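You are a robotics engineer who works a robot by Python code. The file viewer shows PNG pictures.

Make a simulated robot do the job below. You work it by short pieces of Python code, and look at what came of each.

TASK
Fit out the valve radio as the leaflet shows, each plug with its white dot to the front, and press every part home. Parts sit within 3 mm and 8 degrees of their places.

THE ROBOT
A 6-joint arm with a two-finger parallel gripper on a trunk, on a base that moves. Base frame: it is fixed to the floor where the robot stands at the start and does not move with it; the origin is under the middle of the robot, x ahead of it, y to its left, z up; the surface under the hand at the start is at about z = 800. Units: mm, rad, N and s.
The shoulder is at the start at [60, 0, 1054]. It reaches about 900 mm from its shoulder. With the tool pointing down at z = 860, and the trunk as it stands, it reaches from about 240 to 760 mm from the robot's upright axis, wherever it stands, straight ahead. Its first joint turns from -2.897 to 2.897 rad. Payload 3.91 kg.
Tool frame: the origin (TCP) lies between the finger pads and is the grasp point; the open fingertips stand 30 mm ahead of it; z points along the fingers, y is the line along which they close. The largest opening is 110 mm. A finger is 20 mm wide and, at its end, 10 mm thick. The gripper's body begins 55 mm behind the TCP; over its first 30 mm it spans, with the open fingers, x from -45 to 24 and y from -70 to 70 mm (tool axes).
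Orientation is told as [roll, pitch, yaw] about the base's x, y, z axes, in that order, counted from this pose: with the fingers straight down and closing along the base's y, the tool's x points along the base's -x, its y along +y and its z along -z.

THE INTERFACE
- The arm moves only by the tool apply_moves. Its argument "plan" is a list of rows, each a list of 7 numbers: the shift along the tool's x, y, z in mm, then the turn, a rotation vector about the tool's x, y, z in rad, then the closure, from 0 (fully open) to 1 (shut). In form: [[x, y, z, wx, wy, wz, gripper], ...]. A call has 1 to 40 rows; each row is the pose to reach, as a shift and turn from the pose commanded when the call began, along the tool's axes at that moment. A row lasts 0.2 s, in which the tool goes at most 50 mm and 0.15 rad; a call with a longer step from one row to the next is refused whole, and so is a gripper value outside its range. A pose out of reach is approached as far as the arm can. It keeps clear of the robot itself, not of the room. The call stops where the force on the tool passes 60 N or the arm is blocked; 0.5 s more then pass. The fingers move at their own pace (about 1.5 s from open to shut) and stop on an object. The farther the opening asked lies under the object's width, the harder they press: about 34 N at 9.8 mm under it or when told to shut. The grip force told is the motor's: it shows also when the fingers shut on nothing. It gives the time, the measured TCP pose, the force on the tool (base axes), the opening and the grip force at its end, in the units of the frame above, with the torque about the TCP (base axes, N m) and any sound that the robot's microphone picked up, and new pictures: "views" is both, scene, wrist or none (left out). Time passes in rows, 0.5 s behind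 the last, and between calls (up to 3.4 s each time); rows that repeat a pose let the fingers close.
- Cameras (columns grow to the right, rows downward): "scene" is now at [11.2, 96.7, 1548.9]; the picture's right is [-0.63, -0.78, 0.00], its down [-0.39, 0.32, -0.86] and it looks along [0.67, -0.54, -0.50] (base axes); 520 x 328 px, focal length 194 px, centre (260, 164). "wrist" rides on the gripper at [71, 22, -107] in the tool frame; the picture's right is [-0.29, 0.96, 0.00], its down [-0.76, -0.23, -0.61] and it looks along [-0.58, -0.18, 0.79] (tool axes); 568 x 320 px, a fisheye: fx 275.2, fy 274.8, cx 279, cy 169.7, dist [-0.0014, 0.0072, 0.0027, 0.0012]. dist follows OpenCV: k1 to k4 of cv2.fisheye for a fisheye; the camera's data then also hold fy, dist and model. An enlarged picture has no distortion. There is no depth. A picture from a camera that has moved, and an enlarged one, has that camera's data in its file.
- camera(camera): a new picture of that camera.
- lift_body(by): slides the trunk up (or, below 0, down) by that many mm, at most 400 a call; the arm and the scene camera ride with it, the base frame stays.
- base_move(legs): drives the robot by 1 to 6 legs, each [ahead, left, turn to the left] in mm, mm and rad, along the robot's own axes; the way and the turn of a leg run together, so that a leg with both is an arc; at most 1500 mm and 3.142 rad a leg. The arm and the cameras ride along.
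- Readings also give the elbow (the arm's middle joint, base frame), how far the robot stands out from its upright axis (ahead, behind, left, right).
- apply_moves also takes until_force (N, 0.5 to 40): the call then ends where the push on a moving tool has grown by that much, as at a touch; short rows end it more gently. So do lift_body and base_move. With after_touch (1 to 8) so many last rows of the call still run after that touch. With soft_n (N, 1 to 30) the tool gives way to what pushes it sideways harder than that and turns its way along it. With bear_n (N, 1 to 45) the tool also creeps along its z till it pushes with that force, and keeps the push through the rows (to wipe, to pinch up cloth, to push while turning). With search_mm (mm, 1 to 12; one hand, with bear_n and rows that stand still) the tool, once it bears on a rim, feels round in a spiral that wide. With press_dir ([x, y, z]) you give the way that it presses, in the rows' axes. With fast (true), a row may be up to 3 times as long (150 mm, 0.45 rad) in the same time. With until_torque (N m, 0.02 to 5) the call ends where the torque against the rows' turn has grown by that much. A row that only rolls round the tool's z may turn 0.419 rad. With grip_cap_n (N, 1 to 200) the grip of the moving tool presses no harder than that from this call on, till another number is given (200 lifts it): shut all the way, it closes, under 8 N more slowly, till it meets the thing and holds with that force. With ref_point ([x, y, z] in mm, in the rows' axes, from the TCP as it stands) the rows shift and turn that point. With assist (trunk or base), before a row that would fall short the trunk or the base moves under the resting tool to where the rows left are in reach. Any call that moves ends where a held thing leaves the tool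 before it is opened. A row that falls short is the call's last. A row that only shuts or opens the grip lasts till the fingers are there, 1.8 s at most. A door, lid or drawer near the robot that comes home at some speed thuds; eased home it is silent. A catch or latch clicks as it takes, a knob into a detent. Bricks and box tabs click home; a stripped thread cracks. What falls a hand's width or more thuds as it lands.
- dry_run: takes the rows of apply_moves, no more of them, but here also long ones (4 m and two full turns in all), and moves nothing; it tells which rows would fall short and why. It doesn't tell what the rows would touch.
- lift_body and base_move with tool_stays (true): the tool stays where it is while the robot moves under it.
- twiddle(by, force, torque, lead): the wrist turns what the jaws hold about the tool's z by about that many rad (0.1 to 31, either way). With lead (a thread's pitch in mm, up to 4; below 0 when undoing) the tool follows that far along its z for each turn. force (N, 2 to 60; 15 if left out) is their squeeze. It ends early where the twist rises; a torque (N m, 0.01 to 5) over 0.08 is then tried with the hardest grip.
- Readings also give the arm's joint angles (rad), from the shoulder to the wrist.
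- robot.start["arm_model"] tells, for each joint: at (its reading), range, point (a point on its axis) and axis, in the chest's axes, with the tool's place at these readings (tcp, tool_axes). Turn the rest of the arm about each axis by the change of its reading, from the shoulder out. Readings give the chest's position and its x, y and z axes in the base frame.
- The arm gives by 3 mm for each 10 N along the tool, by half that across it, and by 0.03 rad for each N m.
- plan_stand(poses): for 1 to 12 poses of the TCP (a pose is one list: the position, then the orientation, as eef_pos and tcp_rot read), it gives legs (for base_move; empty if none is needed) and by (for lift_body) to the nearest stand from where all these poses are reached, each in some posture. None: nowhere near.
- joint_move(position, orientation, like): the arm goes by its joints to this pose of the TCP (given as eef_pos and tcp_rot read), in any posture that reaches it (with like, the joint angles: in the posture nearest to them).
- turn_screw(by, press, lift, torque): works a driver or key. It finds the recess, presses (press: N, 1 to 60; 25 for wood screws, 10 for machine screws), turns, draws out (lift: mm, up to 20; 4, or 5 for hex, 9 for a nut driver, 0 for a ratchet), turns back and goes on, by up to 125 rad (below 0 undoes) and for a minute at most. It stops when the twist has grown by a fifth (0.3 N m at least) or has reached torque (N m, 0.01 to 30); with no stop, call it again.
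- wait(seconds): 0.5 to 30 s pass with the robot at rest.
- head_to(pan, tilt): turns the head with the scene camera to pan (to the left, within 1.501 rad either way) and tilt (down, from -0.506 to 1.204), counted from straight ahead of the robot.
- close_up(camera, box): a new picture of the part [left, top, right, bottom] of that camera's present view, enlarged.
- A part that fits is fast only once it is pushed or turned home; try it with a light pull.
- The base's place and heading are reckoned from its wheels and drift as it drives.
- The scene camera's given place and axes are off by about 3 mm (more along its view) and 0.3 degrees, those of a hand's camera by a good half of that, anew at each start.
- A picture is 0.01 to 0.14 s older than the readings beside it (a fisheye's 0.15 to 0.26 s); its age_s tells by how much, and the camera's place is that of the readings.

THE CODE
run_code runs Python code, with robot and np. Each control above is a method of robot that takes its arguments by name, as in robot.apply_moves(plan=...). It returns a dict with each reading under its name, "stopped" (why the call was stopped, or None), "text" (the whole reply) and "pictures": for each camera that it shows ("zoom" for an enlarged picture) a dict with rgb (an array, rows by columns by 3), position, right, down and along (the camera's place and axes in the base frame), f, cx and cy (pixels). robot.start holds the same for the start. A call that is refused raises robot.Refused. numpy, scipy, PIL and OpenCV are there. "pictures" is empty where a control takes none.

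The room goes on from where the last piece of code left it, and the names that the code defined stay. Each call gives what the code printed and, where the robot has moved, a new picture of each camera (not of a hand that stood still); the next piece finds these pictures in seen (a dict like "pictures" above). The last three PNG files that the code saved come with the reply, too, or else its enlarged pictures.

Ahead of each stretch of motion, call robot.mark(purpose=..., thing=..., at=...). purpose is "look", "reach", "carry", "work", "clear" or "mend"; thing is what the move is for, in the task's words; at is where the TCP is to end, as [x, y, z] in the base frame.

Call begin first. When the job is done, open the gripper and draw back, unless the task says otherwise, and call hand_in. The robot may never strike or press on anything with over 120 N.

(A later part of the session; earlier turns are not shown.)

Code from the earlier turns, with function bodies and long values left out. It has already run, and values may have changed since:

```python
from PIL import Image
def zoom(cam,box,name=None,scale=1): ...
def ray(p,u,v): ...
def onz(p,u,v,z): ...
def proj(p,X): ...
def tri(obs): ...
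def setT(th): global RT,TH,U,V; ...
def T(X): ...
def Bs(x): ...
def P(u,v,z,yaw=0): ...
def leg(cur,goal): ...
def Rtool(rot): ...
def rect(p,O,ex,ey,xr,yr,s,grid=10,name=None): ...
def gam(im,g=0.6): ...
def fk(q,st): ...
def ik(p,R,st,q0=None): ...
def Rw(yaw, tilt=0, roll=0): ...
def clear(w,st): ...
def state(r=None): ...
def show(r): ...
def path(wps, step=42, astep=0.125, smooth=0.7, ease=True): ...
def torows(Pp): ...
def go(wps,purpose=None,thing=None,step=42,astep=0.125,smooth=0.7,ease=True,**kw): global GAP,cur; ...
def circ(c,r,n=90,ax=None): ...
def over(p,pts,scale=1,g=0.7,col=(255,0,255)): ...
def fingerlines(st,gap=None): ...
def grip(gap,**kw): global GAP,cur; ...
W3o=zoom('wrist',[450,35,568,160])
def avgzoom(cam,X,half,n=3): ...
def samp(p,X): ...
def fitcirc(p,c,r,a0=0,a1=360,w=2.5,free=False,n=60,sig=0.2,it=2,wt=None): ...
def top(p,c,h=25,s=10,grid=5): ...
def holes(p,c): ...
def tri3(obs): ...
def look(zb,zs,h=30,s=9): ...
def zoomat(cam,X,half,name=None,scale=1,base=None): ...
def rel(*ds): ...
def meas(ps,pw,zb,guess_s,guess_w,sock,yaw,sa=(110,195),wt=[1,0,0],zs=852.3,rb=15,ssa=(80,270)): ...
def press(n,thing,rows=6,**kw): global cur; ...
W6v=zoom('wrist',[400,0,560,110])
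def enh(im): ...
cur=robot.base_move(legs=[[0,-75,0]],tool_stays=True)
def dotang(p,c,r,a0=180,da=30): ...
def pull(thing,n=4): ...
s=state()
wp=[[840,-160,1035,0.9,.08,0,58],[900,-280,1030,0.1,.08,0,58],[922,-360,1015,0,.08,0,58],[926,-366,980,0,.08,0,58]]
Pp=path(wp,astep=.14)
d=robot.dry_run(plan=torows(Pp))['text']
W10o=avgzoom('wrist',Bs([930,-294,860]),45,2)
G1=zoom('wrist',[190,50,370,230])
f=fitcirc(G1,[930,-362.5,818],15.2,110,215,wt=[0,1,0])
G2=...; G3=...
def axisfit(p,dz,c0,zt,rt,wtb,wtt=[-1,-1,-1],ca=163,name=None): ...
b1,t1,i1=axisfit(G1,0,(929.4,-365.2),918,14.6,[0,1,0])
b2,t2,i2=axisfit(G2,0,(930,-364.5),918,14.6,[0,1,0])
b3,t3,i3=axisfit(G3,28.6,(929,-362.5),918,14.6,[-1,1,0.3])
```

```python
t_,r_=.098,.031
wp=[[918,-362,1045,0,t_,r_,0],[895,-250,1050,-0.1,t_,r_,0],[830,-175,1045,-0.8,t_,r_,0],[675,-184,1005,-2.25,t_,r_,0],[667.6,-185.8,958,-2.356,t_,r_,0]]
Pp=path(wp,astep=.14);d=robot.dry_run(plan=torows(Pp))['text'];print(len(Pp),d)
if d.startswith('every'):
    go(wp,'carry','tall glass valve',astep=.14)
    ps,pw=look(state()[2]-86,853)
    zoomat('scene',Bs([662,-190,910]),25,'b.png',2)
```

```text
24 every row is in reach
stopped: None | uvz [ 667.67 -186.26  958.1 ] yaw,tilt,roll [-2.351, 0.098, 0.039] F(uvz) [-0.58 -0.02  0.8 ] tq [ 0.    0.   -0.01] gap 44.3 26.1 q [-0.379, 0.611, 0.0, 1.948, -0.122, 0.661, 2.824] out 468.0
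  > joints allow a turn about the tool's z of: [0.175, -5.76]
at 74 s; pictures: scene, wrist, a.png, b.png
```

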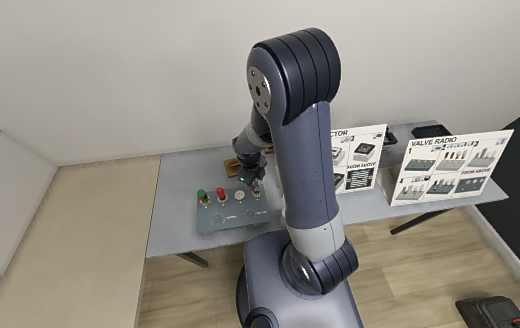

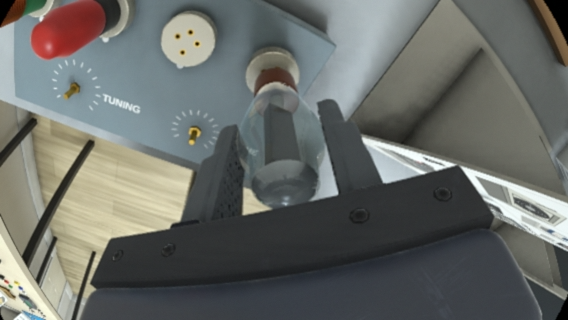

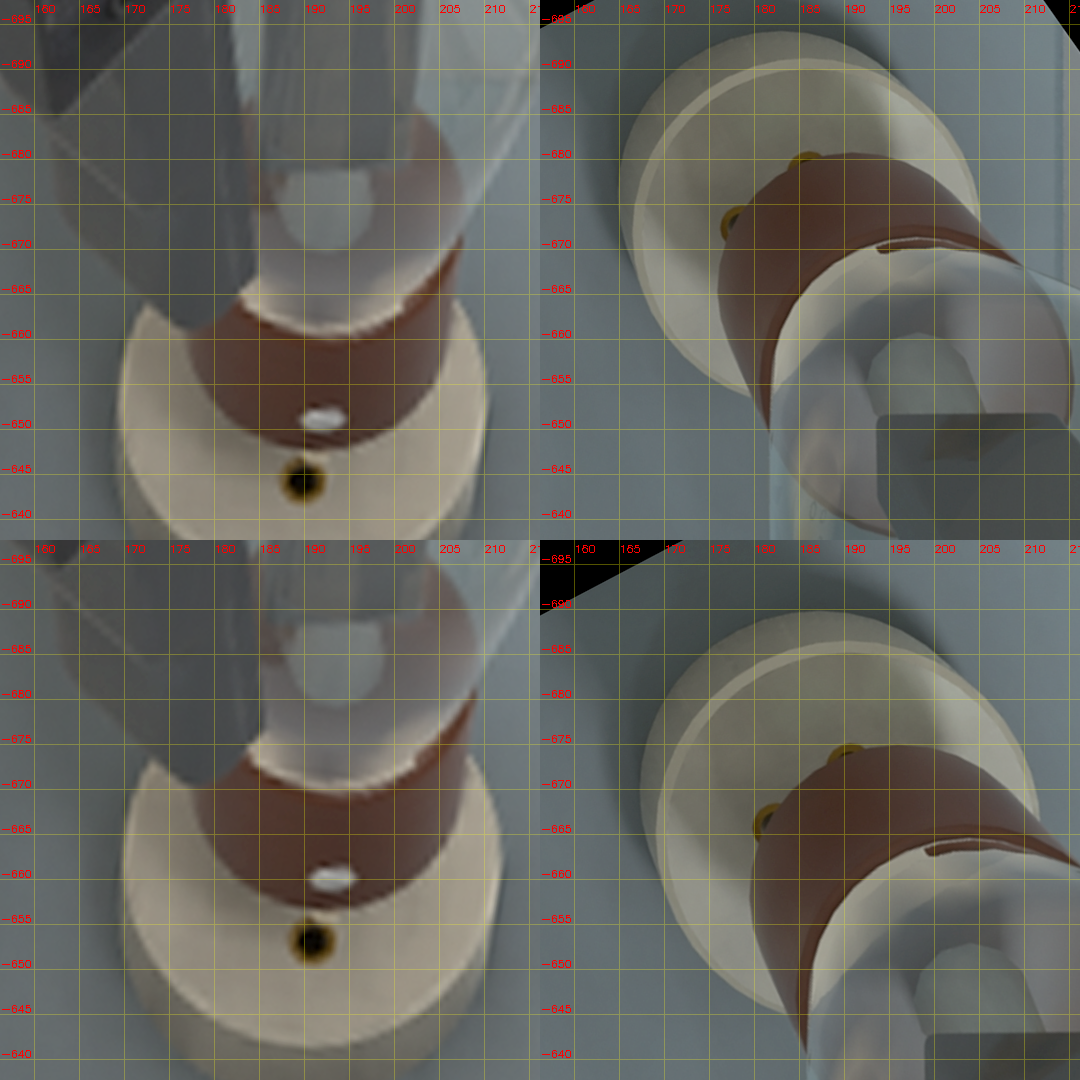

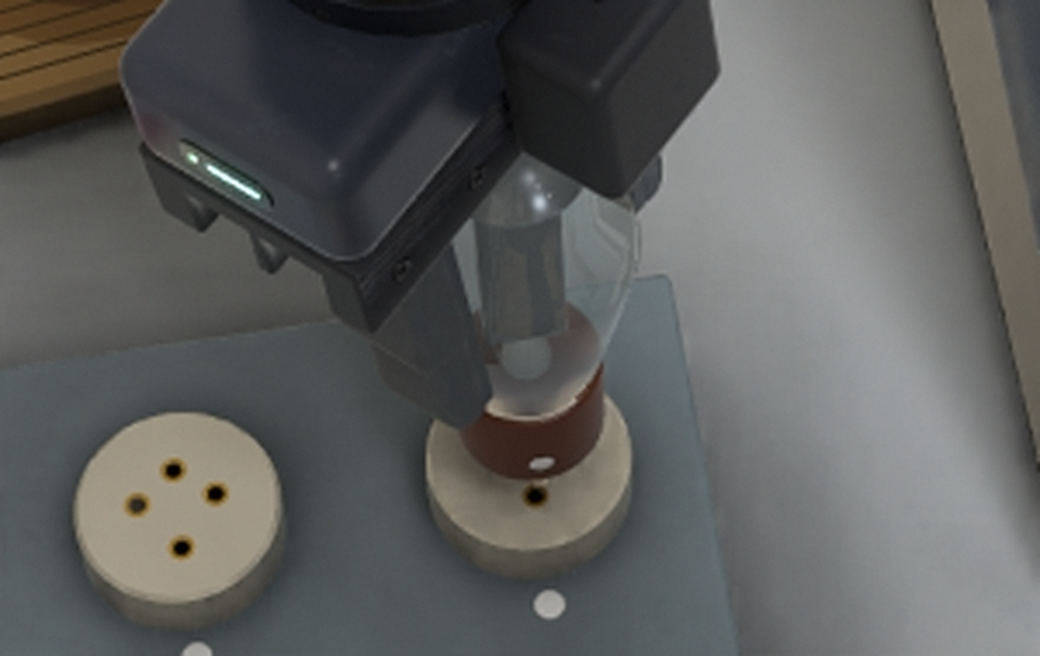

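```python
zb=state()[2]-86
d=meas(ps,pw,zb,(662.5,-191.5),(665.5,-191),(663.5,-190.5),state()[3],sa=(105,255),wt=[1,1,1],ssa=(75,285))
f=fitcirc(ps,[662.5,-191.5,zb],15,105,255,sig=.4,wt=[1,1,1],free=True);print(f,dotang(ps,f[0],f[1]+.1))
G4=zoom('wrist',[190,50,370,230])
b4,t4,i4=axisfit(G4,state()[2]-901.2+.4,(665,-191),918,14.6,[1,1,1],ca=163-135)
Image.fromarray(i4).save('a.png')
W11=zoom('wrist',[30,0,240,170]);W11st=cur;W11v=zoom('wrist',[170,110,220,160]);W11t=zoom('wrist',[48,65,98,115])
```

```text
(array([ 662.61, -191.45,  872.1 ]), 15.0, 0.044) (array([ 665.56, -191.14,  872.1 ]), 15.19, 0.041)
(array([ 662.65, -190.89,  852.3 ]), 20.95, 0.041) (array([ 664.89, -190.63,  852.3 ]), 21.43, 0.03)
base [ 664.27 -191.8   868.82] socket [ 663.94 -191.12  849.65] to go [ -0.33   0.68 -19.17]
(array([ 662.49, -191.45,  872.1 ]), 14.91, 0.052) (180.7, 7.7)
(array([ 666.5 , -190.45,  875.3 ]), 15.2, 0.076) (array([ 666.46, -189.5 ,  975.3 ]), 14.6, 0.043) [ -0.04   0.95 100.  ]
at 74 s; pictures: b.png, a.png
```

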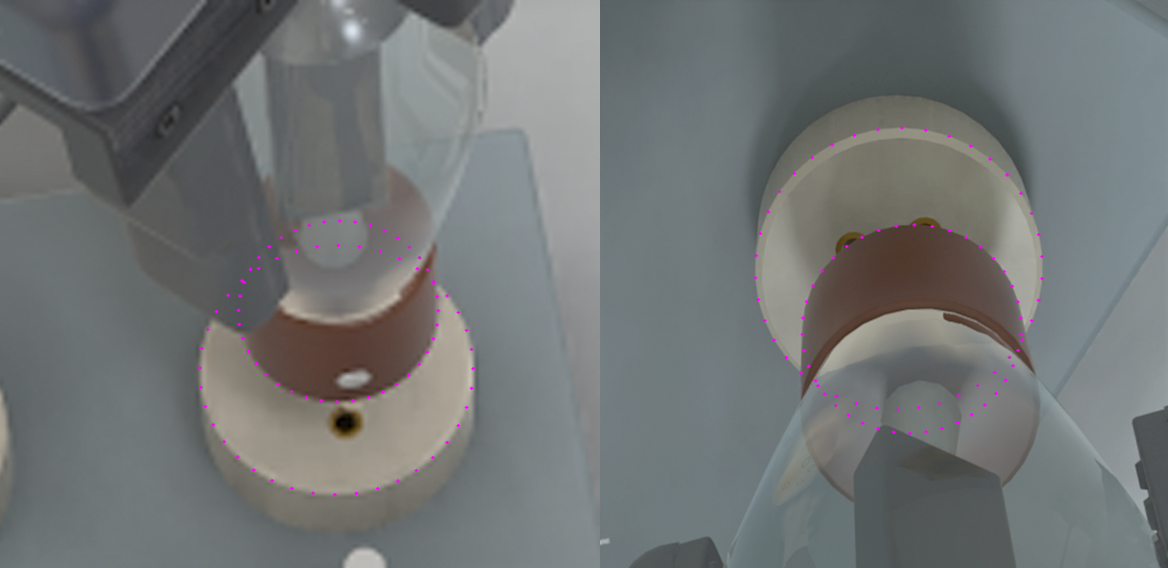

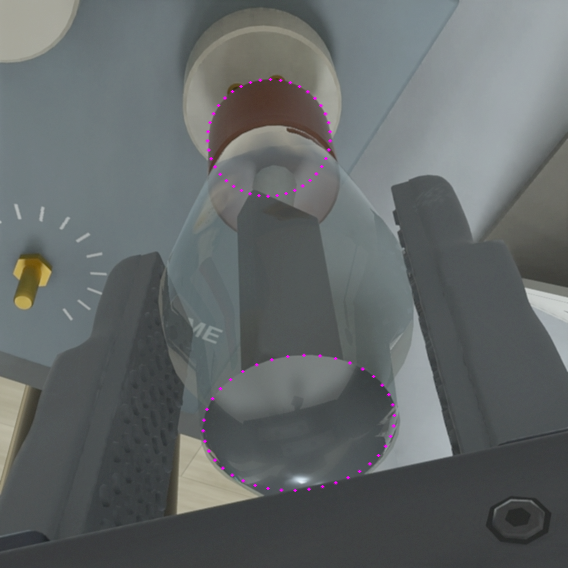

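```python
zseat=state()[2]+d[2]+0.9
go(rel([d[0],d[1],-2,-.01],[d[0],d[1],-18,-.01]),'carry','tall glass valve',step=1.8,until_force=5)
print('above seat',state()[2]-zseat)
ps,pw=look(state()[2]-86,853)
d=meas(ps,pw,state()[2]-86,(662.5,-191),(665,-190.6),(663.5,-190.5),state()[3],sa=(105,255),wt=[1,1,1],ssa=(85,275))
```

```text
stopped: stopped in row 9: the force on the tool changed by as much as was asked; the commanded pose now lies on the row's line, as far along as the tool got | uvz [ 667.71 -184.68  947.3 ] yaw,tilt,roll [-2.368, 0.101, 0.035] F(uvz) [-0.91  0.48 -3.4 ] tq [0.05 0.06 0.05] gap 44.3 26.2 q [-0.379, 0.642, 0.0, 1.944, -0.119, 0.635, 2.838] out 470.0
  > joints allow a turn about the tool's z of: [0.175, -5.76]
  > stopped in row 9: the force on the tool changed by as much as was asked; the commanded pose now lies on the row's line, as far along as the tool got
above seat 7.474316806011984
(array([ 662.49, -190.55,  861.3 ]), 15.0, 0.067) (array([ 665.21, -190.37,  861.3 ]), 15.19, 0.06)
(array([ 662.72, -190.87,  852.3 ]), 20.95, 0.043) (array([ 664.52, -190.81,  852.3 ]), 21.45, 0.032)
base [ 663.97 -190.94  858.32] socket [ 663.7  -191.16  850.3 ] to go [-0.27 -0.22 -8.02]
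at 76 s; pictures: scene, wrist, a.png, b.png
```

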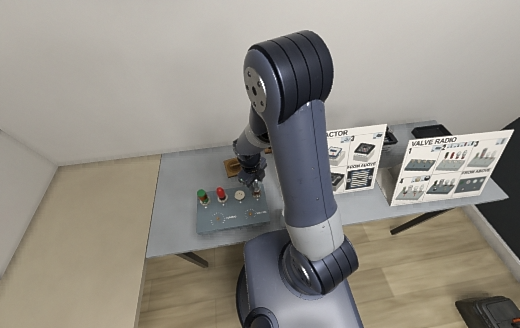

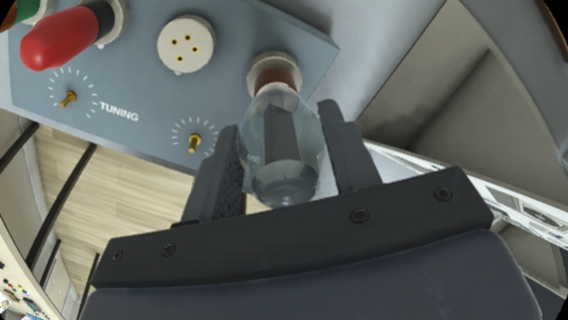

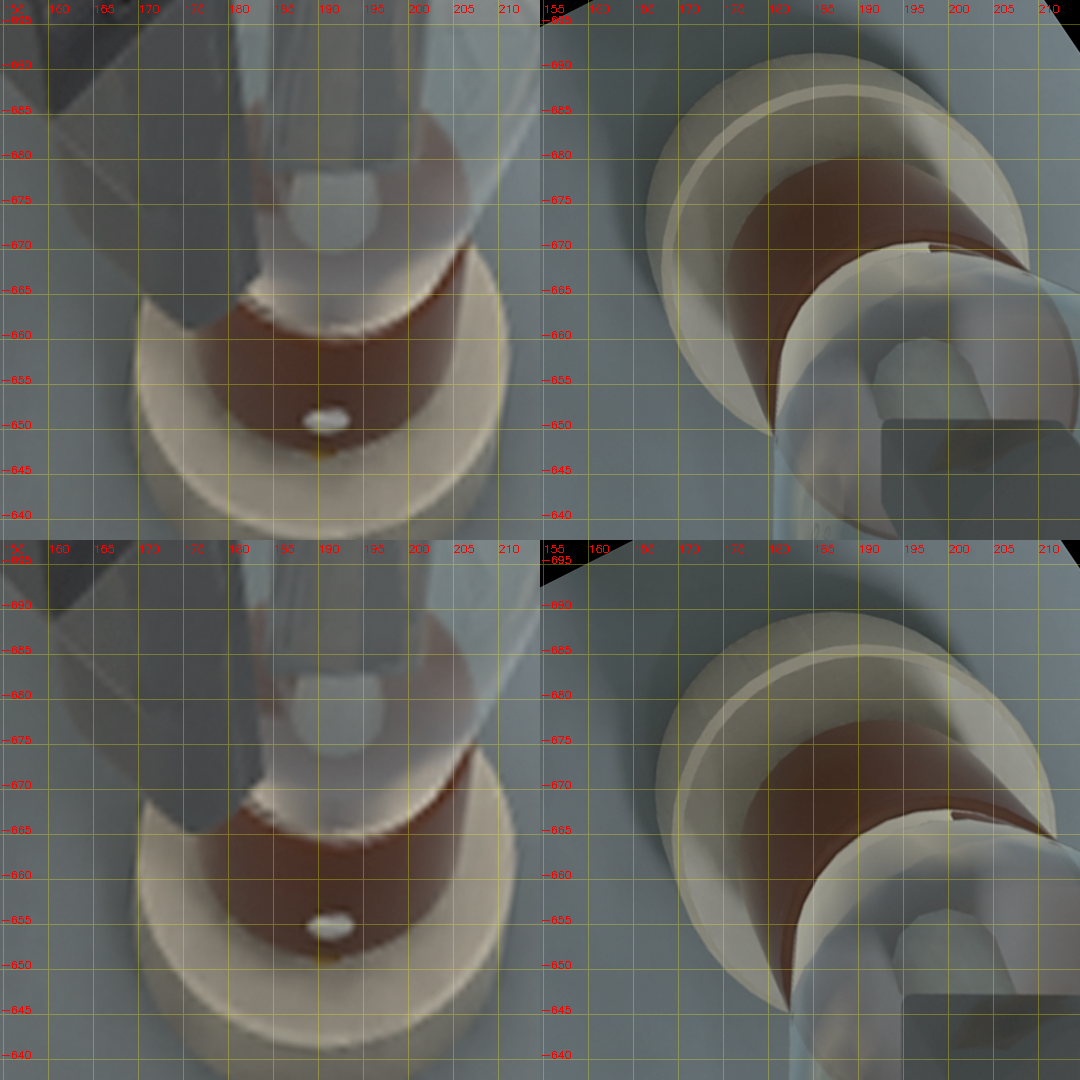

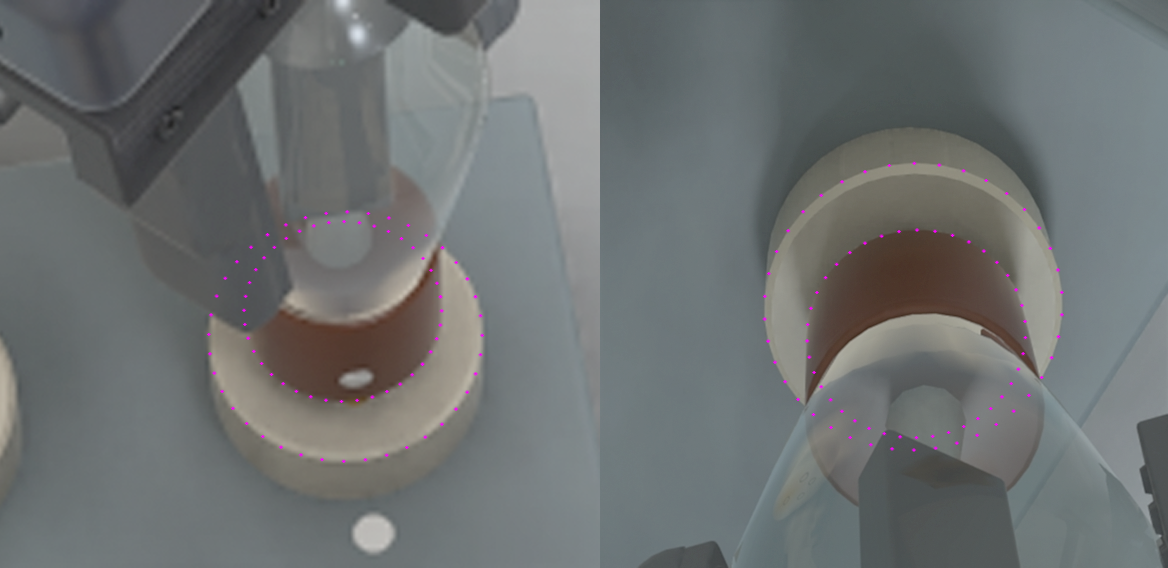

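```python
press(24,'tall glass valve',dz=7)
if 'snap' in cur['text']:
    pull('tall glass valve',4.5)
ps,pw=look(state()[2]-86,853)
d=meas(ps,pw,state()[2]-86,(662.5,-191),(665,-190.6),(663.5,-190.5),state()[3],sa=(105,255),wt=[1,1,1],ssa=(85,275))
```

```text
stopped: None | uvz [ 666.62 -185.04  940.  ] yaw,tilt,roll [-2.367, 0.101, 0.038] F(uvz) [-2.22 -0.26 21.8 ] tq [ 0.01  0.11 -0.03] gap 44.3 25.7 q [-0.379, 0.667, 0.0, 1.941, -0.126, 0.616, 2.847] out 469.0
  > mean force: [-1.6, 1.32, 13.41]
  > joints allow a turn about the tool's z of: [0.175, -5.76]
  > heard: snap
stopped: None | uvz [ 666.68 -185.12  940.  ] yaw,tilt,roll [-2.366, 0.099, 0.033] F(uvz) [-0.89  0.26 -6.6 ] tq [0.07 0.01 0.05] gap 44.3 26.2 q [-0.377, 0.661, 0.0, 1.946, -0.122, 0.616, 2.841] out 470.0
  > joints allow a turn about the tool's z of: [0.175, -5.76]
rose 0.0
(array([ 662.83, -190.64,  854.  ]), 15.0, 0.039) (array([ 664.65, -189.88,  854.  ]), 15.19, 0.039)
(array([ 662.79, -190.8 ,  852.3 ]), 20.95, 0.041) (array([ 664.19, -190.15,  852.3 ]), 21.44, 0.005)
base [ 663.79 -190.59  851.74] socket [ 663.52 -190.73  850.52] to go [-0.27 -0.14 -1.22]
at 78 s; pictures: scene, wrist, a.png, b.png
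```

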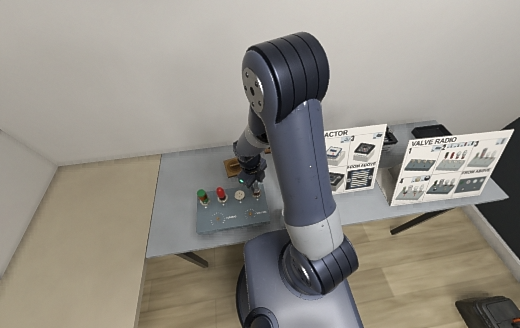

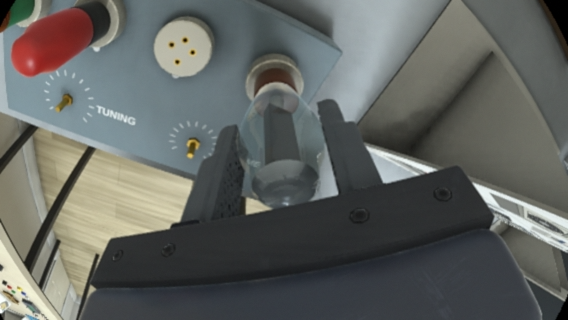

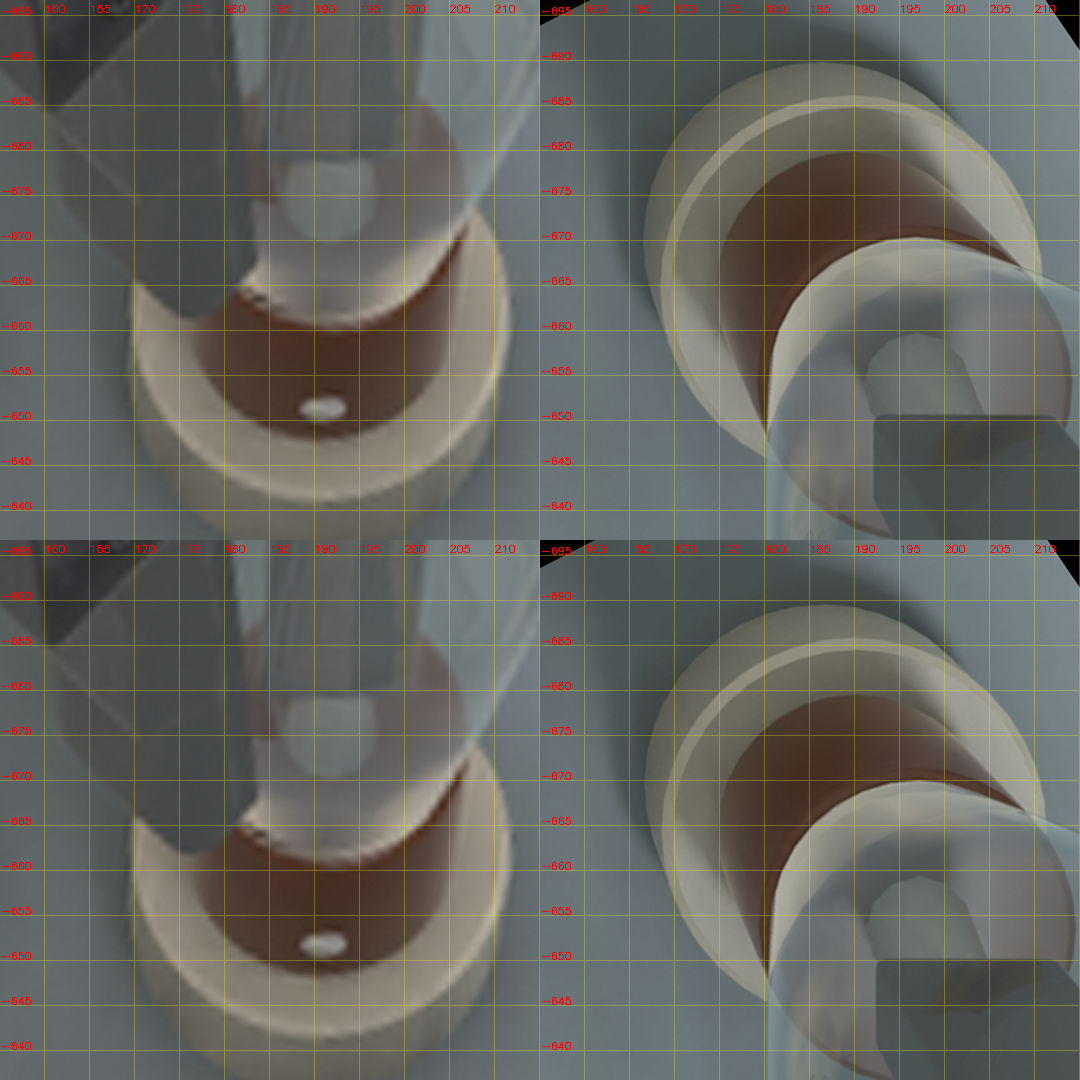

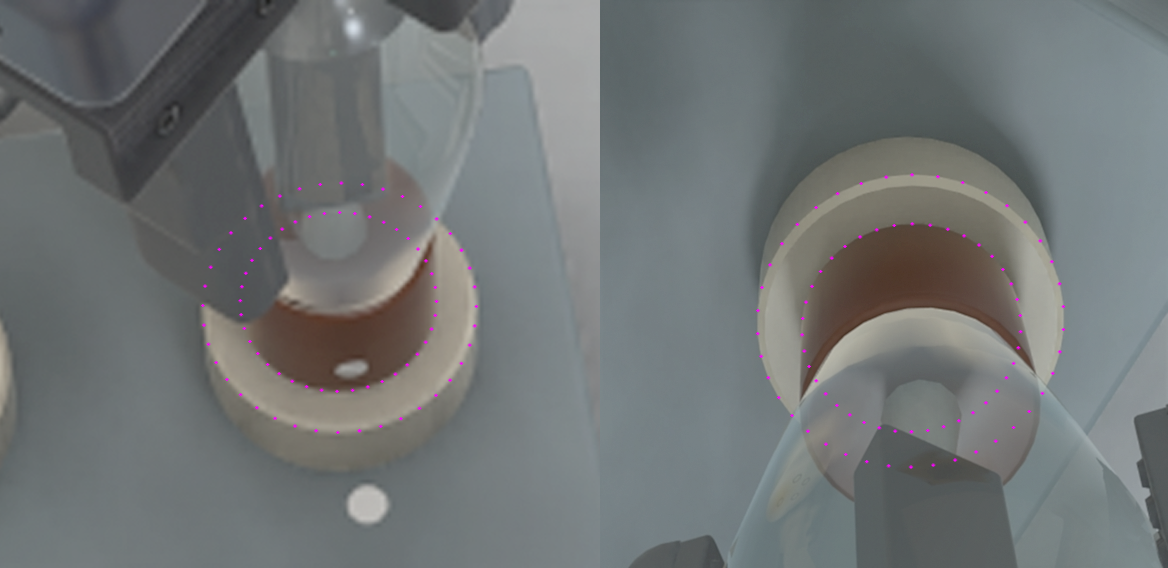

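```python
s=state()
robot.mark(purpose='clear',thing='tall glass valve',at=[float(x) for x in Bs([s[0],s[1],1020])])
grip(58)
go(rel([2,1,80]),step=35)
wp=[[830,-185,1030,-0.8,.08,0,58],[895,-255,1010,-0.1,.08,0,58],[922,-294,985,0,.08,0,58],[927,-297,950,0,.08,0,58]]
Pp=path(wp,astep=.14);d=robot.dry_run(plan=torows(Pp))['text'];print(len(Pp),d)
if d.startswith('every'):
    go(wp,'reach','round glass valve',astep=.14)
    W12=avgzoom('wrist',Bs([930,-296,865]),58,2);W12st=cur
    f=fitcirc(W12,[930,-296,818],15.2,105,220,wt=[1,0,0],w=3.5,it=3);print(f,f[0]-state()[:3])
    prof=((818,15.2),(842,15.2),(878,22.5),(889,19),(902,3))
    Image.fromarray(np.hstack([over(W12,[circ(Bs([*f[0][:2],z]),r_,50) for z,r_ in prof],1.5),over(W3o,[circ(Bs([930.3,-297.1,z]),r_,40) for z,r_ in prof],1.5)])).save('a.png')
```

```text
stopped: None | uvz [ 667.58 -185.96  939.4 ] yaw,tilt,roll [-2.366, 0.101, 0.033] F(uvz) [-0.05  0.08  0.5 ] tq [-0.01  0.    0.01] gap 58.0 0.1 q [-0.375, 0.665, 0.0, 1.943, -0.124, 0.616, 2.841] out 470.0
  > mean force: [-0.36, 0.17, -0.39]
  > joints allow a turn about the tool's z of: [0.175, -5.76]
stopped: None | uvz [ 668.03 -185.55 1020.1 ] yaw,tilt,roll [-2.366, 0.099, 0.033] F(uvz) [ 0.33 -0.14  0.2 ] tq [ 0.01  0.01 -0.03] gap 58.0 0.0 q [-0.377, 0.447, 0.0, 1.909, -0.094, 0.864, 2.801] out 470.0
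  > joints allow a turn about the tool's z of: [0.175, -5.76]
20 every row is in reach
stopped: None | uvz [ 929.05 -296.91  952.9 ] yaw,tilt,roll [-0.006, 0.082, 0.003] F(uvz) [-1.06 -0.57 -0.1 ] tq [-0.02 -0.    0.  ] gap 58.0 0.0 q [0.005, 1.002, 0.0, 1.141, 0.003, 0.916, -0.005] out 675.0
  > joints allow a turn about the tool's z of: [2.967, -2.967]
(array([ 929.  , -299.14,  818.  ]), 15.2, 0.033) [  -0.05   -2.23 -134.9 ]
at 86 s; pictures: scene, wrist, a.png
```

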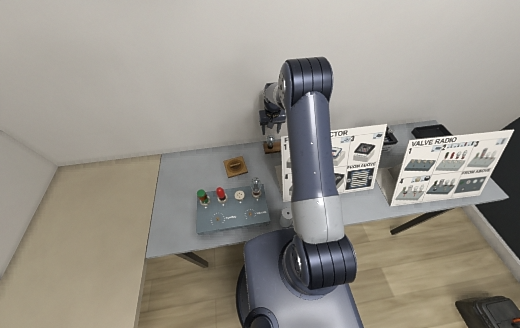

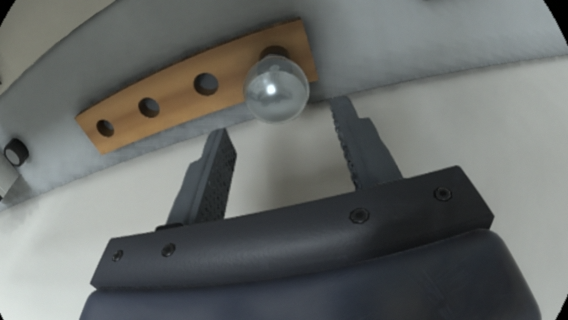

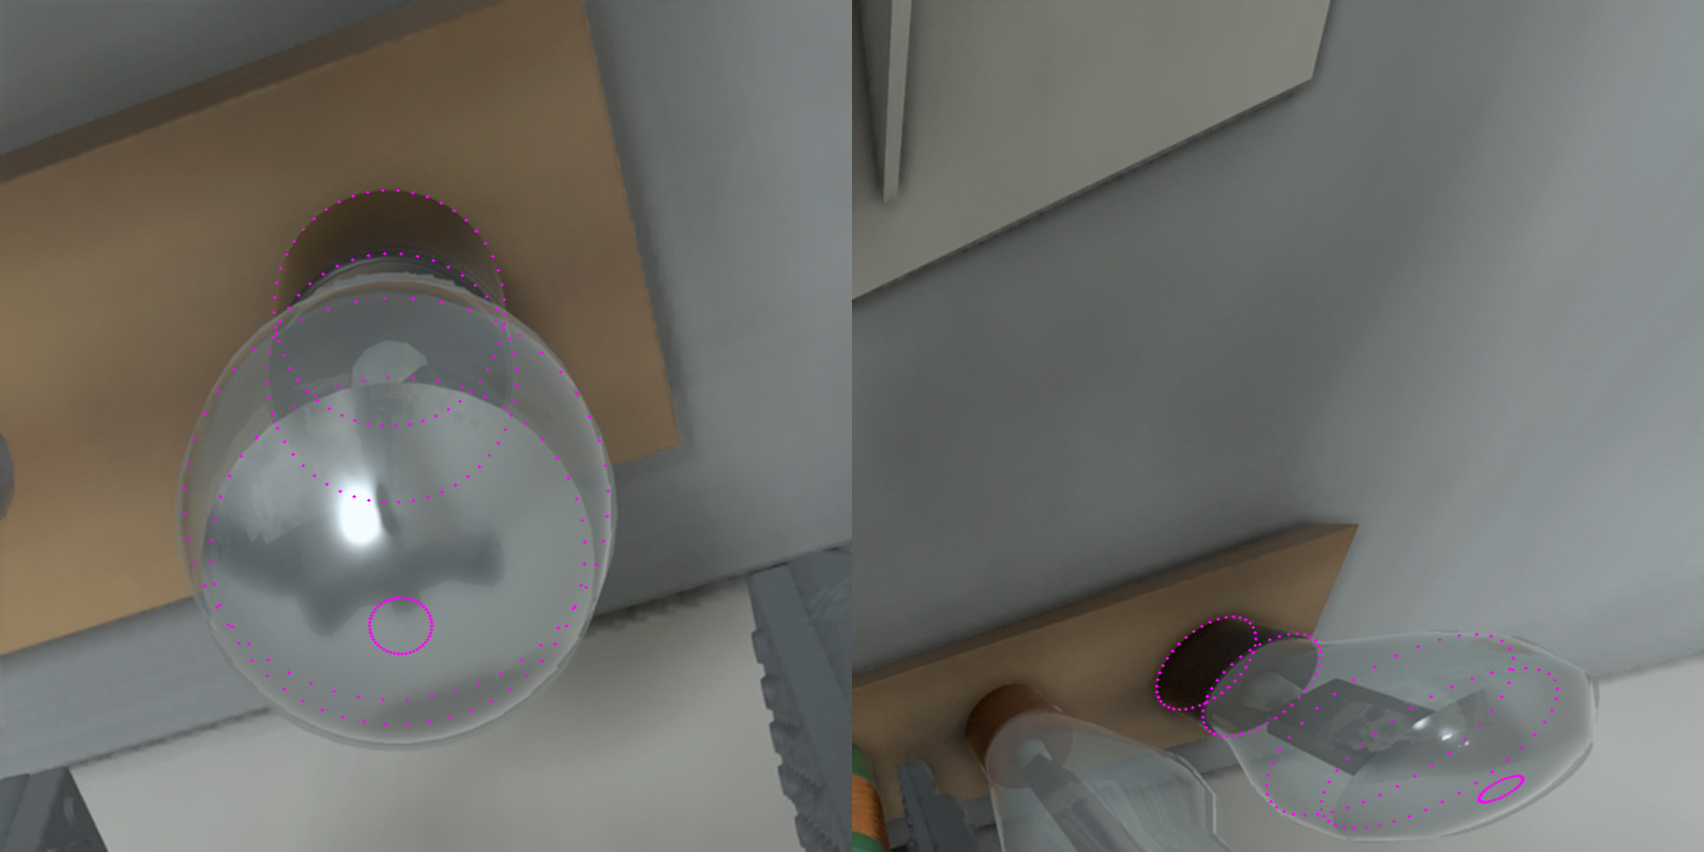

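```python
go(rel([-.5,-3.3,-25,.006],[-.5,-3.3,-57,.006]),'reach','round glass valve',step=28)
G1=zoom('wrist',[190,50,370,230]);f=fitcirc(G1,[929,-298.5,818],15.2,110,215,wt=[1,0,0],w=3.5,it=3);e=f[0]-state()[:3];print(f,e)
print(fitcirc(G1,[*f[0][:2],890],19.5,93,233,wt=[-1,-1,-1],free=True,w=3,it=3))
if abs(e[1]-1.4)<3.5 and np.linalg.norm(cur['ft_force'])<3:
    if abs(e[1]-1.4)>0.9: go(rel([0,0.8*(e[1]-1.4),0,0,0,0,-6]),ease=False)
    grip(0,grip_cap_n=28)
    G2=zoom('wrist',[190,50,370,230]);G2st=cur
    go(rel([0,0,28]),'carry','round glass valve',step=14)
    G3=zoom('wrist',[190,50,370,230]);G3st=cur
    Image.fromarray(np.hstack([gam(G1['rgb']),gam(G2['rgb']),gam(G3['rgb'])])).save('a.png')
```

```text
stopped: None | uvz [ 927.83 -300.7   895.2 ] yaw,tilt,roll [0.004, 0.08, 0.001] F(uvz) [-0.42  0.09 -0.2 ] tq [-0.   -0.05 -0.03] gap 58.0 0.0 q [0.01, 1.107, 0.0, 1.136, 0.005, 0.817, -0.021] out 674.0
  > joints allow a turn about the tool's z of: [2.967, -2.967]
(array([ 929.42, -297.56,  818.  ]), 15.2, 0.036) [  1.59   3.15 -77.2 ]
(array([ 932.62, -298.3 ,  890.  ]), 21.46, 0.106)
stopped: None | uvz [ 928.85 -298.24  895.4 ] yaw,tilt,roll [0.004, 0.078, 0.001] F(uvz) [0.8  0.05 1.  ] tq [-0.02  0.01  0.03] gap 52.2 0.0 q [0.007, 1.107, 0.0, 1.136, 0.003, 0.819, -0.017] out 674.0
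  > joints allow a turn about the tool's z of: [2.967, -2.967]
stopped: None | uvz [ 928.77 -297.94  895.5 ] yaw,tilt,roll [0.005, 0.084, -0.002] F(uvz) [-0.41  0.45 -0.1 ] tq [ 0.    0.01 -0.01] gap 44.1 26.0 q [0.007, 1.105, 0.0, 1.14, 0.0, 0.812, -0.014] out 674.0
  > mean force: [-0.25, 0.03, -0.2]
  > joints allow a turn about the tool's z of: [2.967, -2.967]
stopped: None | uvz [ 929.73 -299.22  922.5 ] yaw,tilt,roll [0.005, 0.082, -0.002] F(uvz) [-0.22 -0.39 -0.1 ] tq [ 0.02 -0.05  0.  ] gap 44.1 26.4 q [0.007, 1.052, 0.0, 1.145, 0.0, 0.86, -0.014] out 674.0
  > joints allow a turn about the tool's z of: [2.967, -2.967]
at 91 s; pictures: scene, wrist, a.png
```

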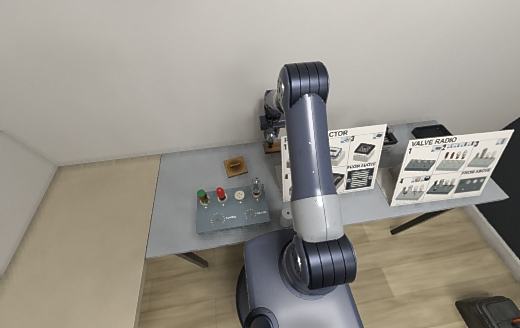

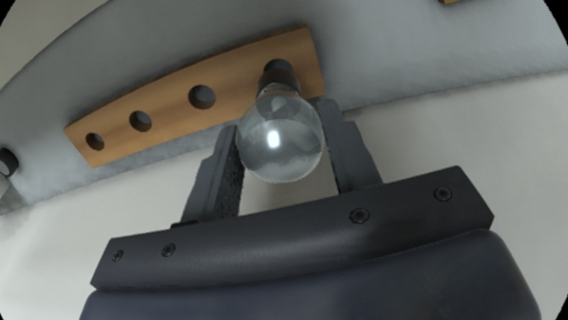

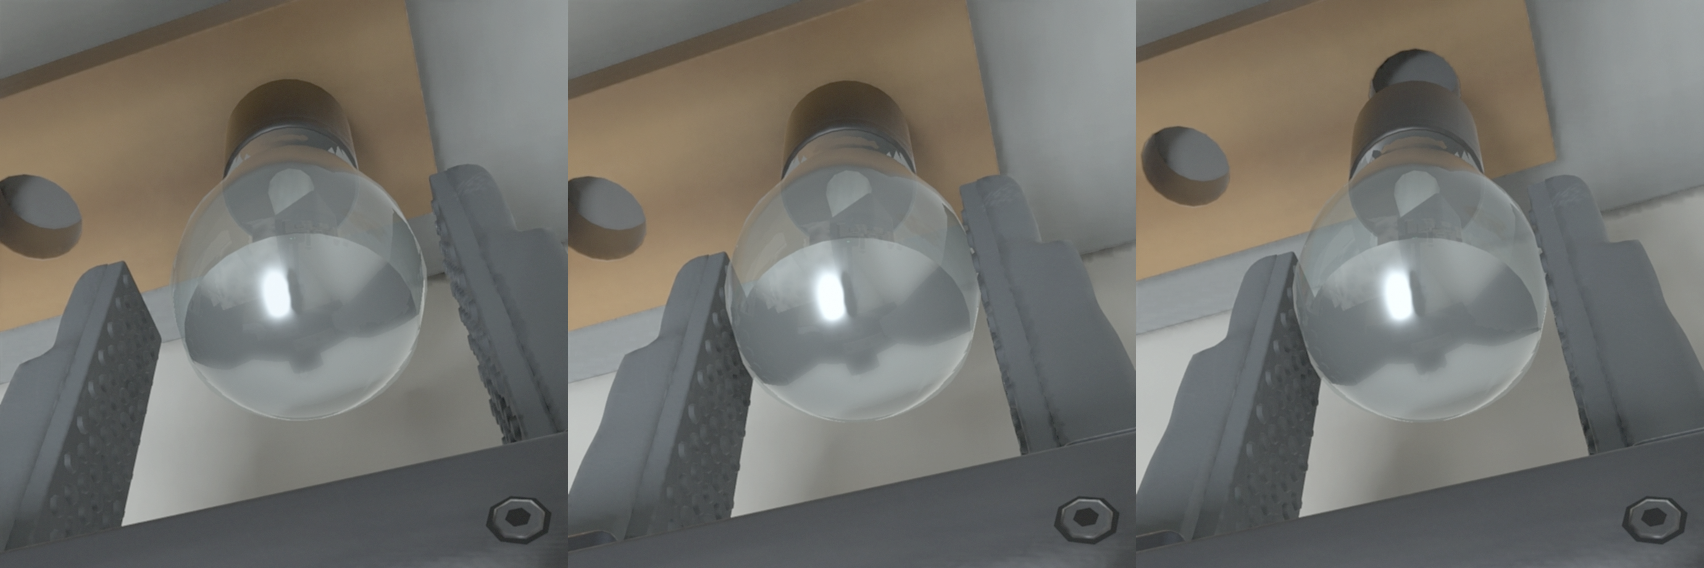

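```python
b1,t1,i1=axisfit(G1,0,(929.4,-297.5),891.5,20.2,[1,0,0])
b2,t2,i2=axisfit(G2,0,(930,-297),891.5,20.2,[1,0,0])
print(b2-state(G2st)[:3])
Image.fromarray(np.hstack([i1,i2])).save('a.png')
G5=avgzoom('wrist',Bs(state()[:3]-[0,0,40]),30,4)
Image.fromarray(np.hstack([enh(top(G5,state()[:3]+[0,1,-40],14,20,0)),enh(top(W3o,[930,-298,855],14,20,0))])).save('b.png')
```

```text
(array([ 929.42, -297.56,  818.  ]), 15.2, 0.034) (array([ 930.43, -297.94,  891.5 ]), 20.2, 0.052) [ 1.01 -0.38 73.5 ]
(array([ 930.95, -297.1 ,  818.  ]), 15.2, 0.035) (array([ 932.21, -297.68,  891.5 ]), 20.2, 0.041) [ 1.26 -0.57 73.5 ]
[  2.19   0.84 -77.5 ]
at 91 s; pictures: a.png, b.png
```

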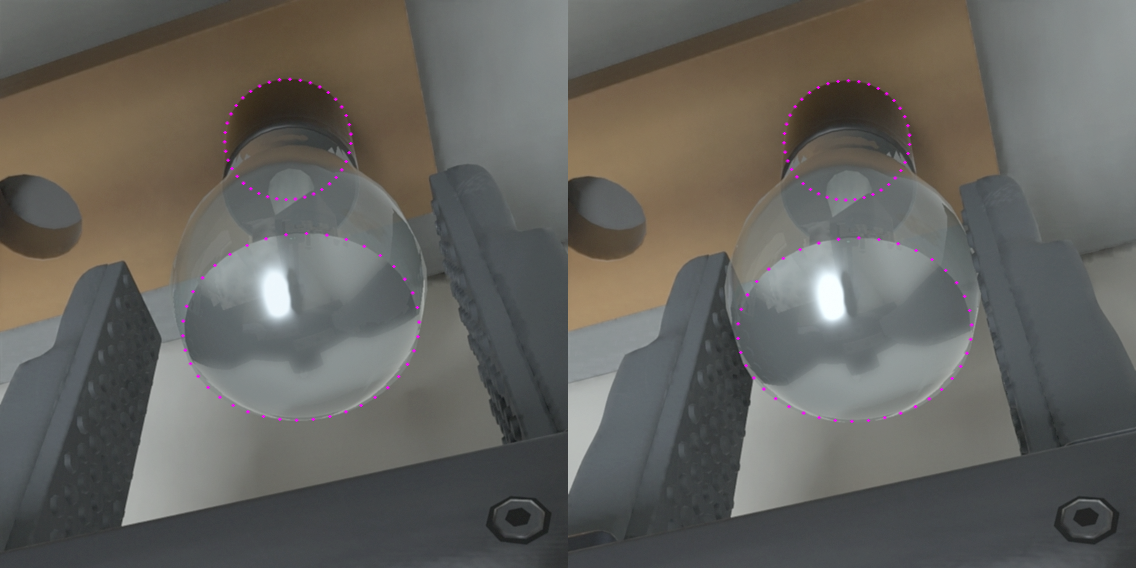

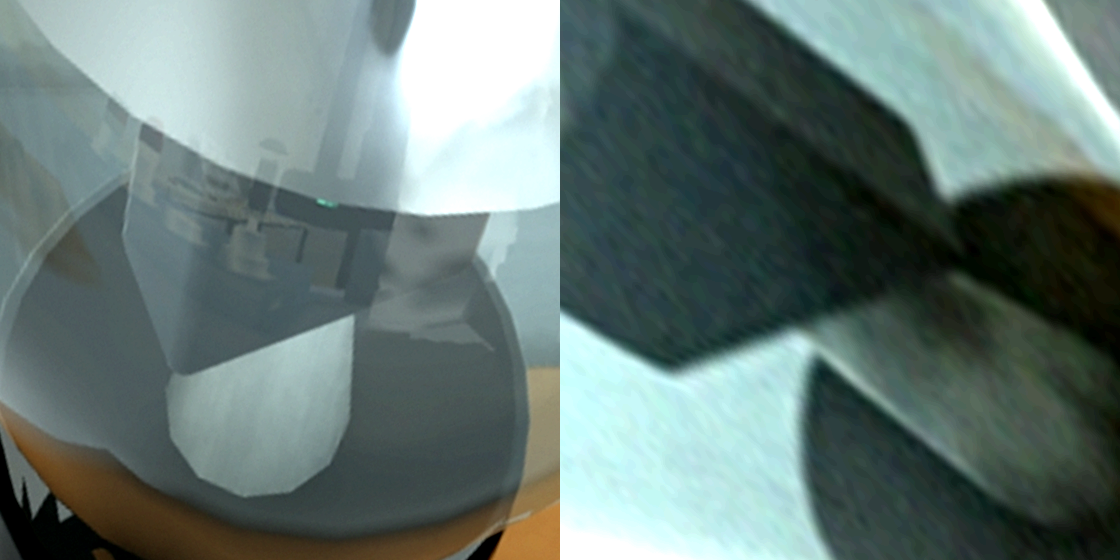

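```python
t_,r_=.086,-.003
wp=[[912,-270,990,0,t_,r_,0],[890,-210,1020,0.15,t_,r_,0],[840,-150,1020,0.9,t_,r_,0],[700,-117,990,2.7,t_,r_,0],[669,-117.1,975,2.796,t_,r_,0],[668.2,-117.1,952,2.796,t_,r_,0]]
Pp=path(wp,astep=.14);d=robot.dry_run(plan=torows(Pp))['text'];print(len(Pp),d)
if d.startswith('every'):
    go(wp,'carry','round glass valve',astep=.14)
    ps,pw=look(state()[2]-80.5,853)
    zb=state()[2]-80.5
    d=meas(ps,pw,zb,(662.3,-119),(663.5,-117),(662.8,-118.3),state()[3],sa=(105,230),wt=[1,1,1],ssa=(75,270))
    f=fitcirc(ps,[662.3,-119,zb],15,105,230,sig=.4,wt=[1,1,1],free=True,it=3);print(f,dotang(ps,f[0],f[1]+.1))
```

```text
25 every row is in reach
stopped: None | uvz [ 668.12 -116.15  952.4 ] yaw,tilt,roll [2.799, 0.085, -0.001] F(uvz) [ 0.11 -0.17  0.3 ] tq [-0.01  0.03 -0.03] gap 44.1 26.1 q [-0.48, 0.663, 0.0, 1.864, 0.101, 0.677, -2.403] out 468.0
  > joints allow a turn about the tool's z of: [5.411, -0.524]
(array([ 663.33, -119.27,  871.9 ]), 15.0, 0.041) (array([ 664.39, -118.23,  871.9 ]), 15.19, 0.039)
(array([ 662.35, -118.88,  852.3 ]), 20.95, 0.045) (array([ 663.63, -117.95,  852.3 ]), 21.27, 0.036)
base [ 663.94 -118.65  871.01] socket [ 663.09 -118.27  851.06] to go [ -0.84   0.38 -19.95]
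(array([ 663.24, -119.25,  871.9 ]), 14.93, 0.039) (180.6, 7.4)
at 97 s; pictures: scene, wrist, a.png, b.png
```

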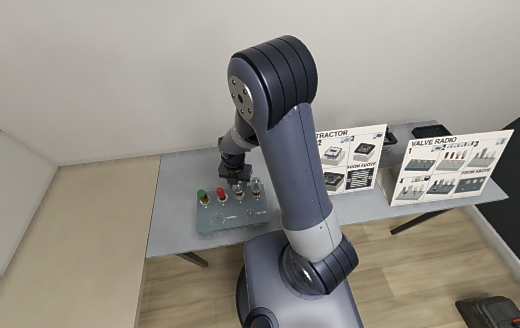

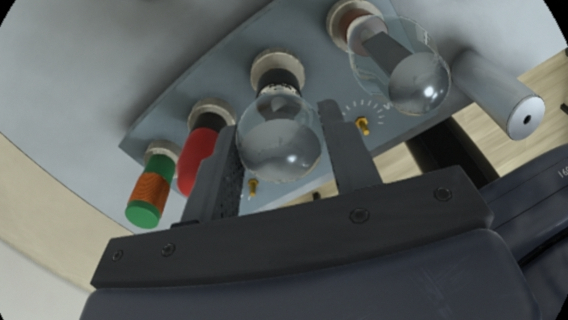

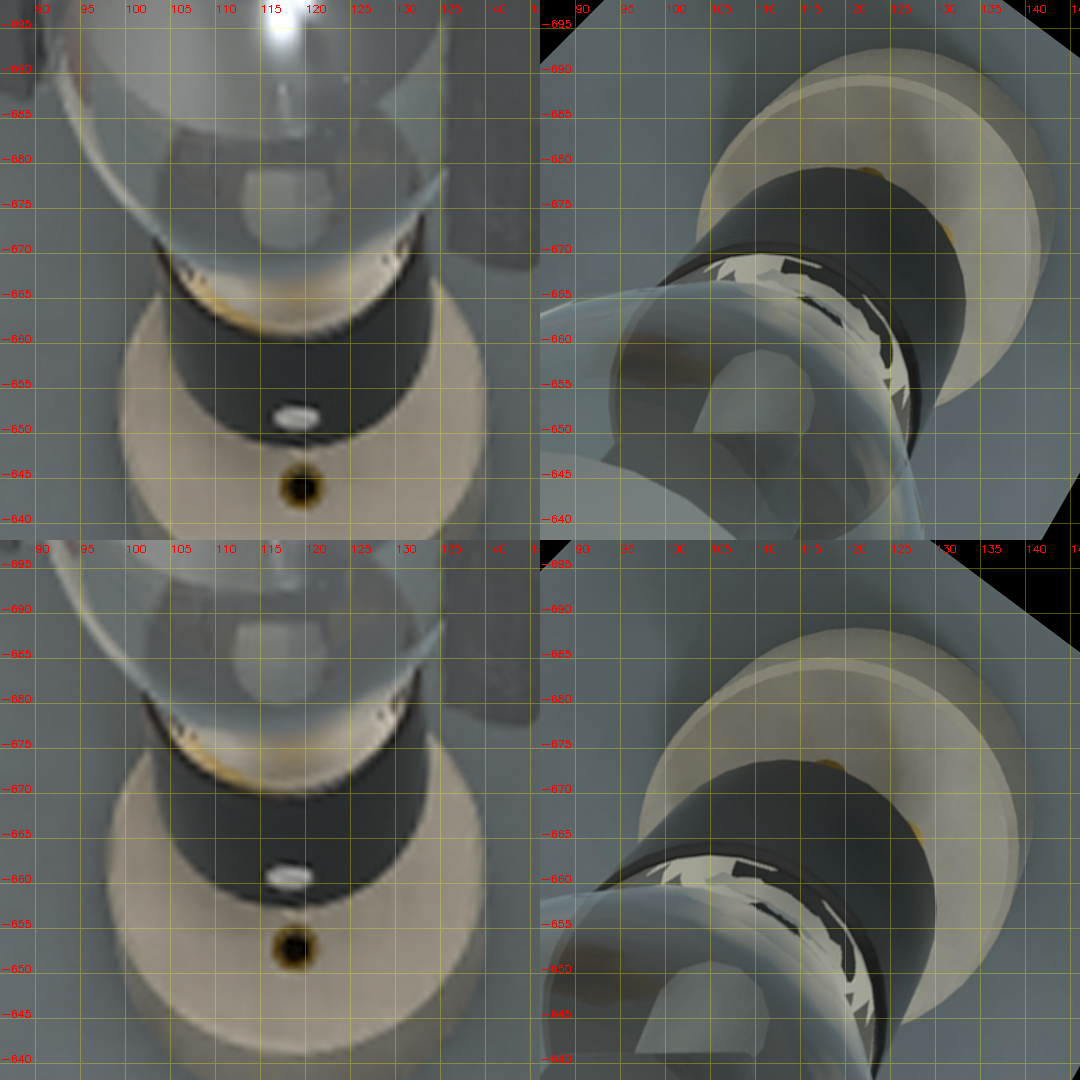

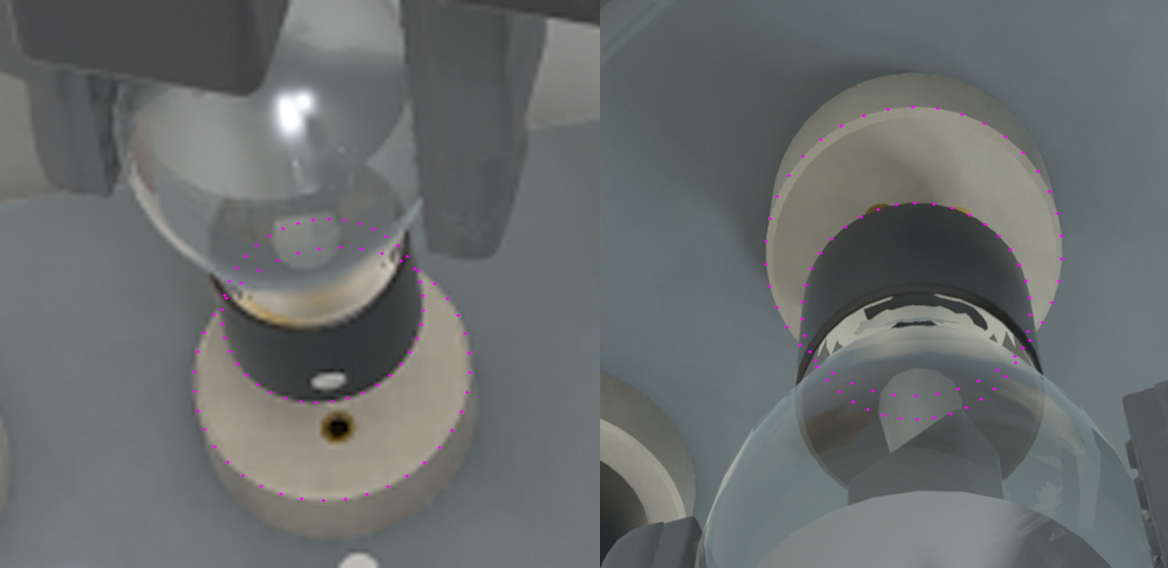

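```python
W13c=zoom('wrist',[435,40,555,150]);W13st=cur;W13v=zoom('wrist',[338,100,388,150])
zseat=state()[2]+d[2]+0.9
go(rel([d[0],d[1],-2,-.008],[d[0],d[1],-18.5,-.008]),'carry','round glass valve',step=1.8,until_force=5)
print('above seat',state()[2]-zseat)
ps,pw=look(state()[2]-80.5,853)
d=meas(ps,pw,state()[2]-80.5,(662.3,-119),(663.5,-118),(662.8,-118.3),state()[3],sa=(105,230),wt=[1,1,1],ssa=(85,270))
if np.hypot(d[0],d[1])<0.7 and d[2]>-9.5:
    press(24,'round glass valve',dz=7)
    if 'snap' in cur['text']: pull('round glass valve',4.5)
    ps,pw=look(state()[2]-80.5,853)
    d=meas(ps,pw,state()[2]-80.5,(662.3,-119),(663.5,-118),(662.8,-118.3),state()[3],sa=(105,230),wt=[1,1,1],ssa=(85,270))
```

```text
stopped: stopped in row 9: the force on the tool changed by as much as was asked; the commanded pose now lies on the row's line, as far along as the tool got | uvz [ 665.91 -117.72  941.6 ] yaw,tilt,roll [2.79, 0.092, -0.011] F(uvz) [-1.28 -0.24 -3.8 ] tq [ 0.09  0.03 -0.05] gap 44.1 26.6 q [-0.475, 0.689, 0.0, 1.871, 0.122, 0.641, -2.417] out 466.0
  > joints allow a turn about the tool's z of: [5.411, -0.524]
  > stopped in row 9: the force on the tool changed by as much as was asked; the commanded pose now lies on the row's line, as far along as the tool got
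above seat 8.251240191788952
(array([ 662.16, -119.06,  861.1 ]), 15.0, 0.045) (array([ 664.66, -118.31,  861.1 ]), 15.19, 0.04)
(array([ 662.3 , -118.87,  852.3 ]), 20.95, 0.042) (array([ 664.31, -117.99,  852.3 ]), 21.29, 0.033)
base [ 663.58 -118.3   858.61] socket [ 663.46 -118.14  850.32] to go [-0.12  0.16 -8.29]
stopped: None | uvz [ 666.61 -117.14  935.  ] yaw,tilt,roll [2.787, 0.085, -0.007] F(uvz) [-2.42 -0.51 22.6 ] tq [-0.1   0.09 -0.04] gap 44.2 26.4 q [-0.478, 0.712, 0.0, 1.868, 0.119, 0.618, -2.412] out 466.0
  > mean force: [-1.02, 0.18, 12.55]
  > joints allow a turn about the tool's z of: [5.411, -0.524]
  > heard: snap
stopped: None | uvz [ 666.22 -116.91  935.  ] yaw,tilt,roll [2.789, 0.087, -0.007] F(uvz) [ 1.8  -0.01 -9.5 ] tq [ 0.02 -0.09 -0.02] gap 44.1 26.2 q [-0.478, 0.707, 0.0, 1.873, 0.119, 0.618, -2.414] out 466.0
  > joints allow a turn about the tool's z of: [5.411, -0.524]
rose 0.0
(array([ 662.17, -119.09,  854.5 ]), 15.0, 0.043) (array([ 664.54, -117.59,  854.5 ]), 15.19, 0.039)
(array([ 662.44, -118.93,  852.3 ]), 20.95, 0.04) (array([ 664.03, -117.27,  852.3 ]), 21.39, 0.036)
base [ 663.53 -117.99  852.34] socket [ 663.37 -117.88  851.01] to go [-0.16  0.11 -1.33]
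at 102 s; pictures: scene, wrist, a.png, b.png
```

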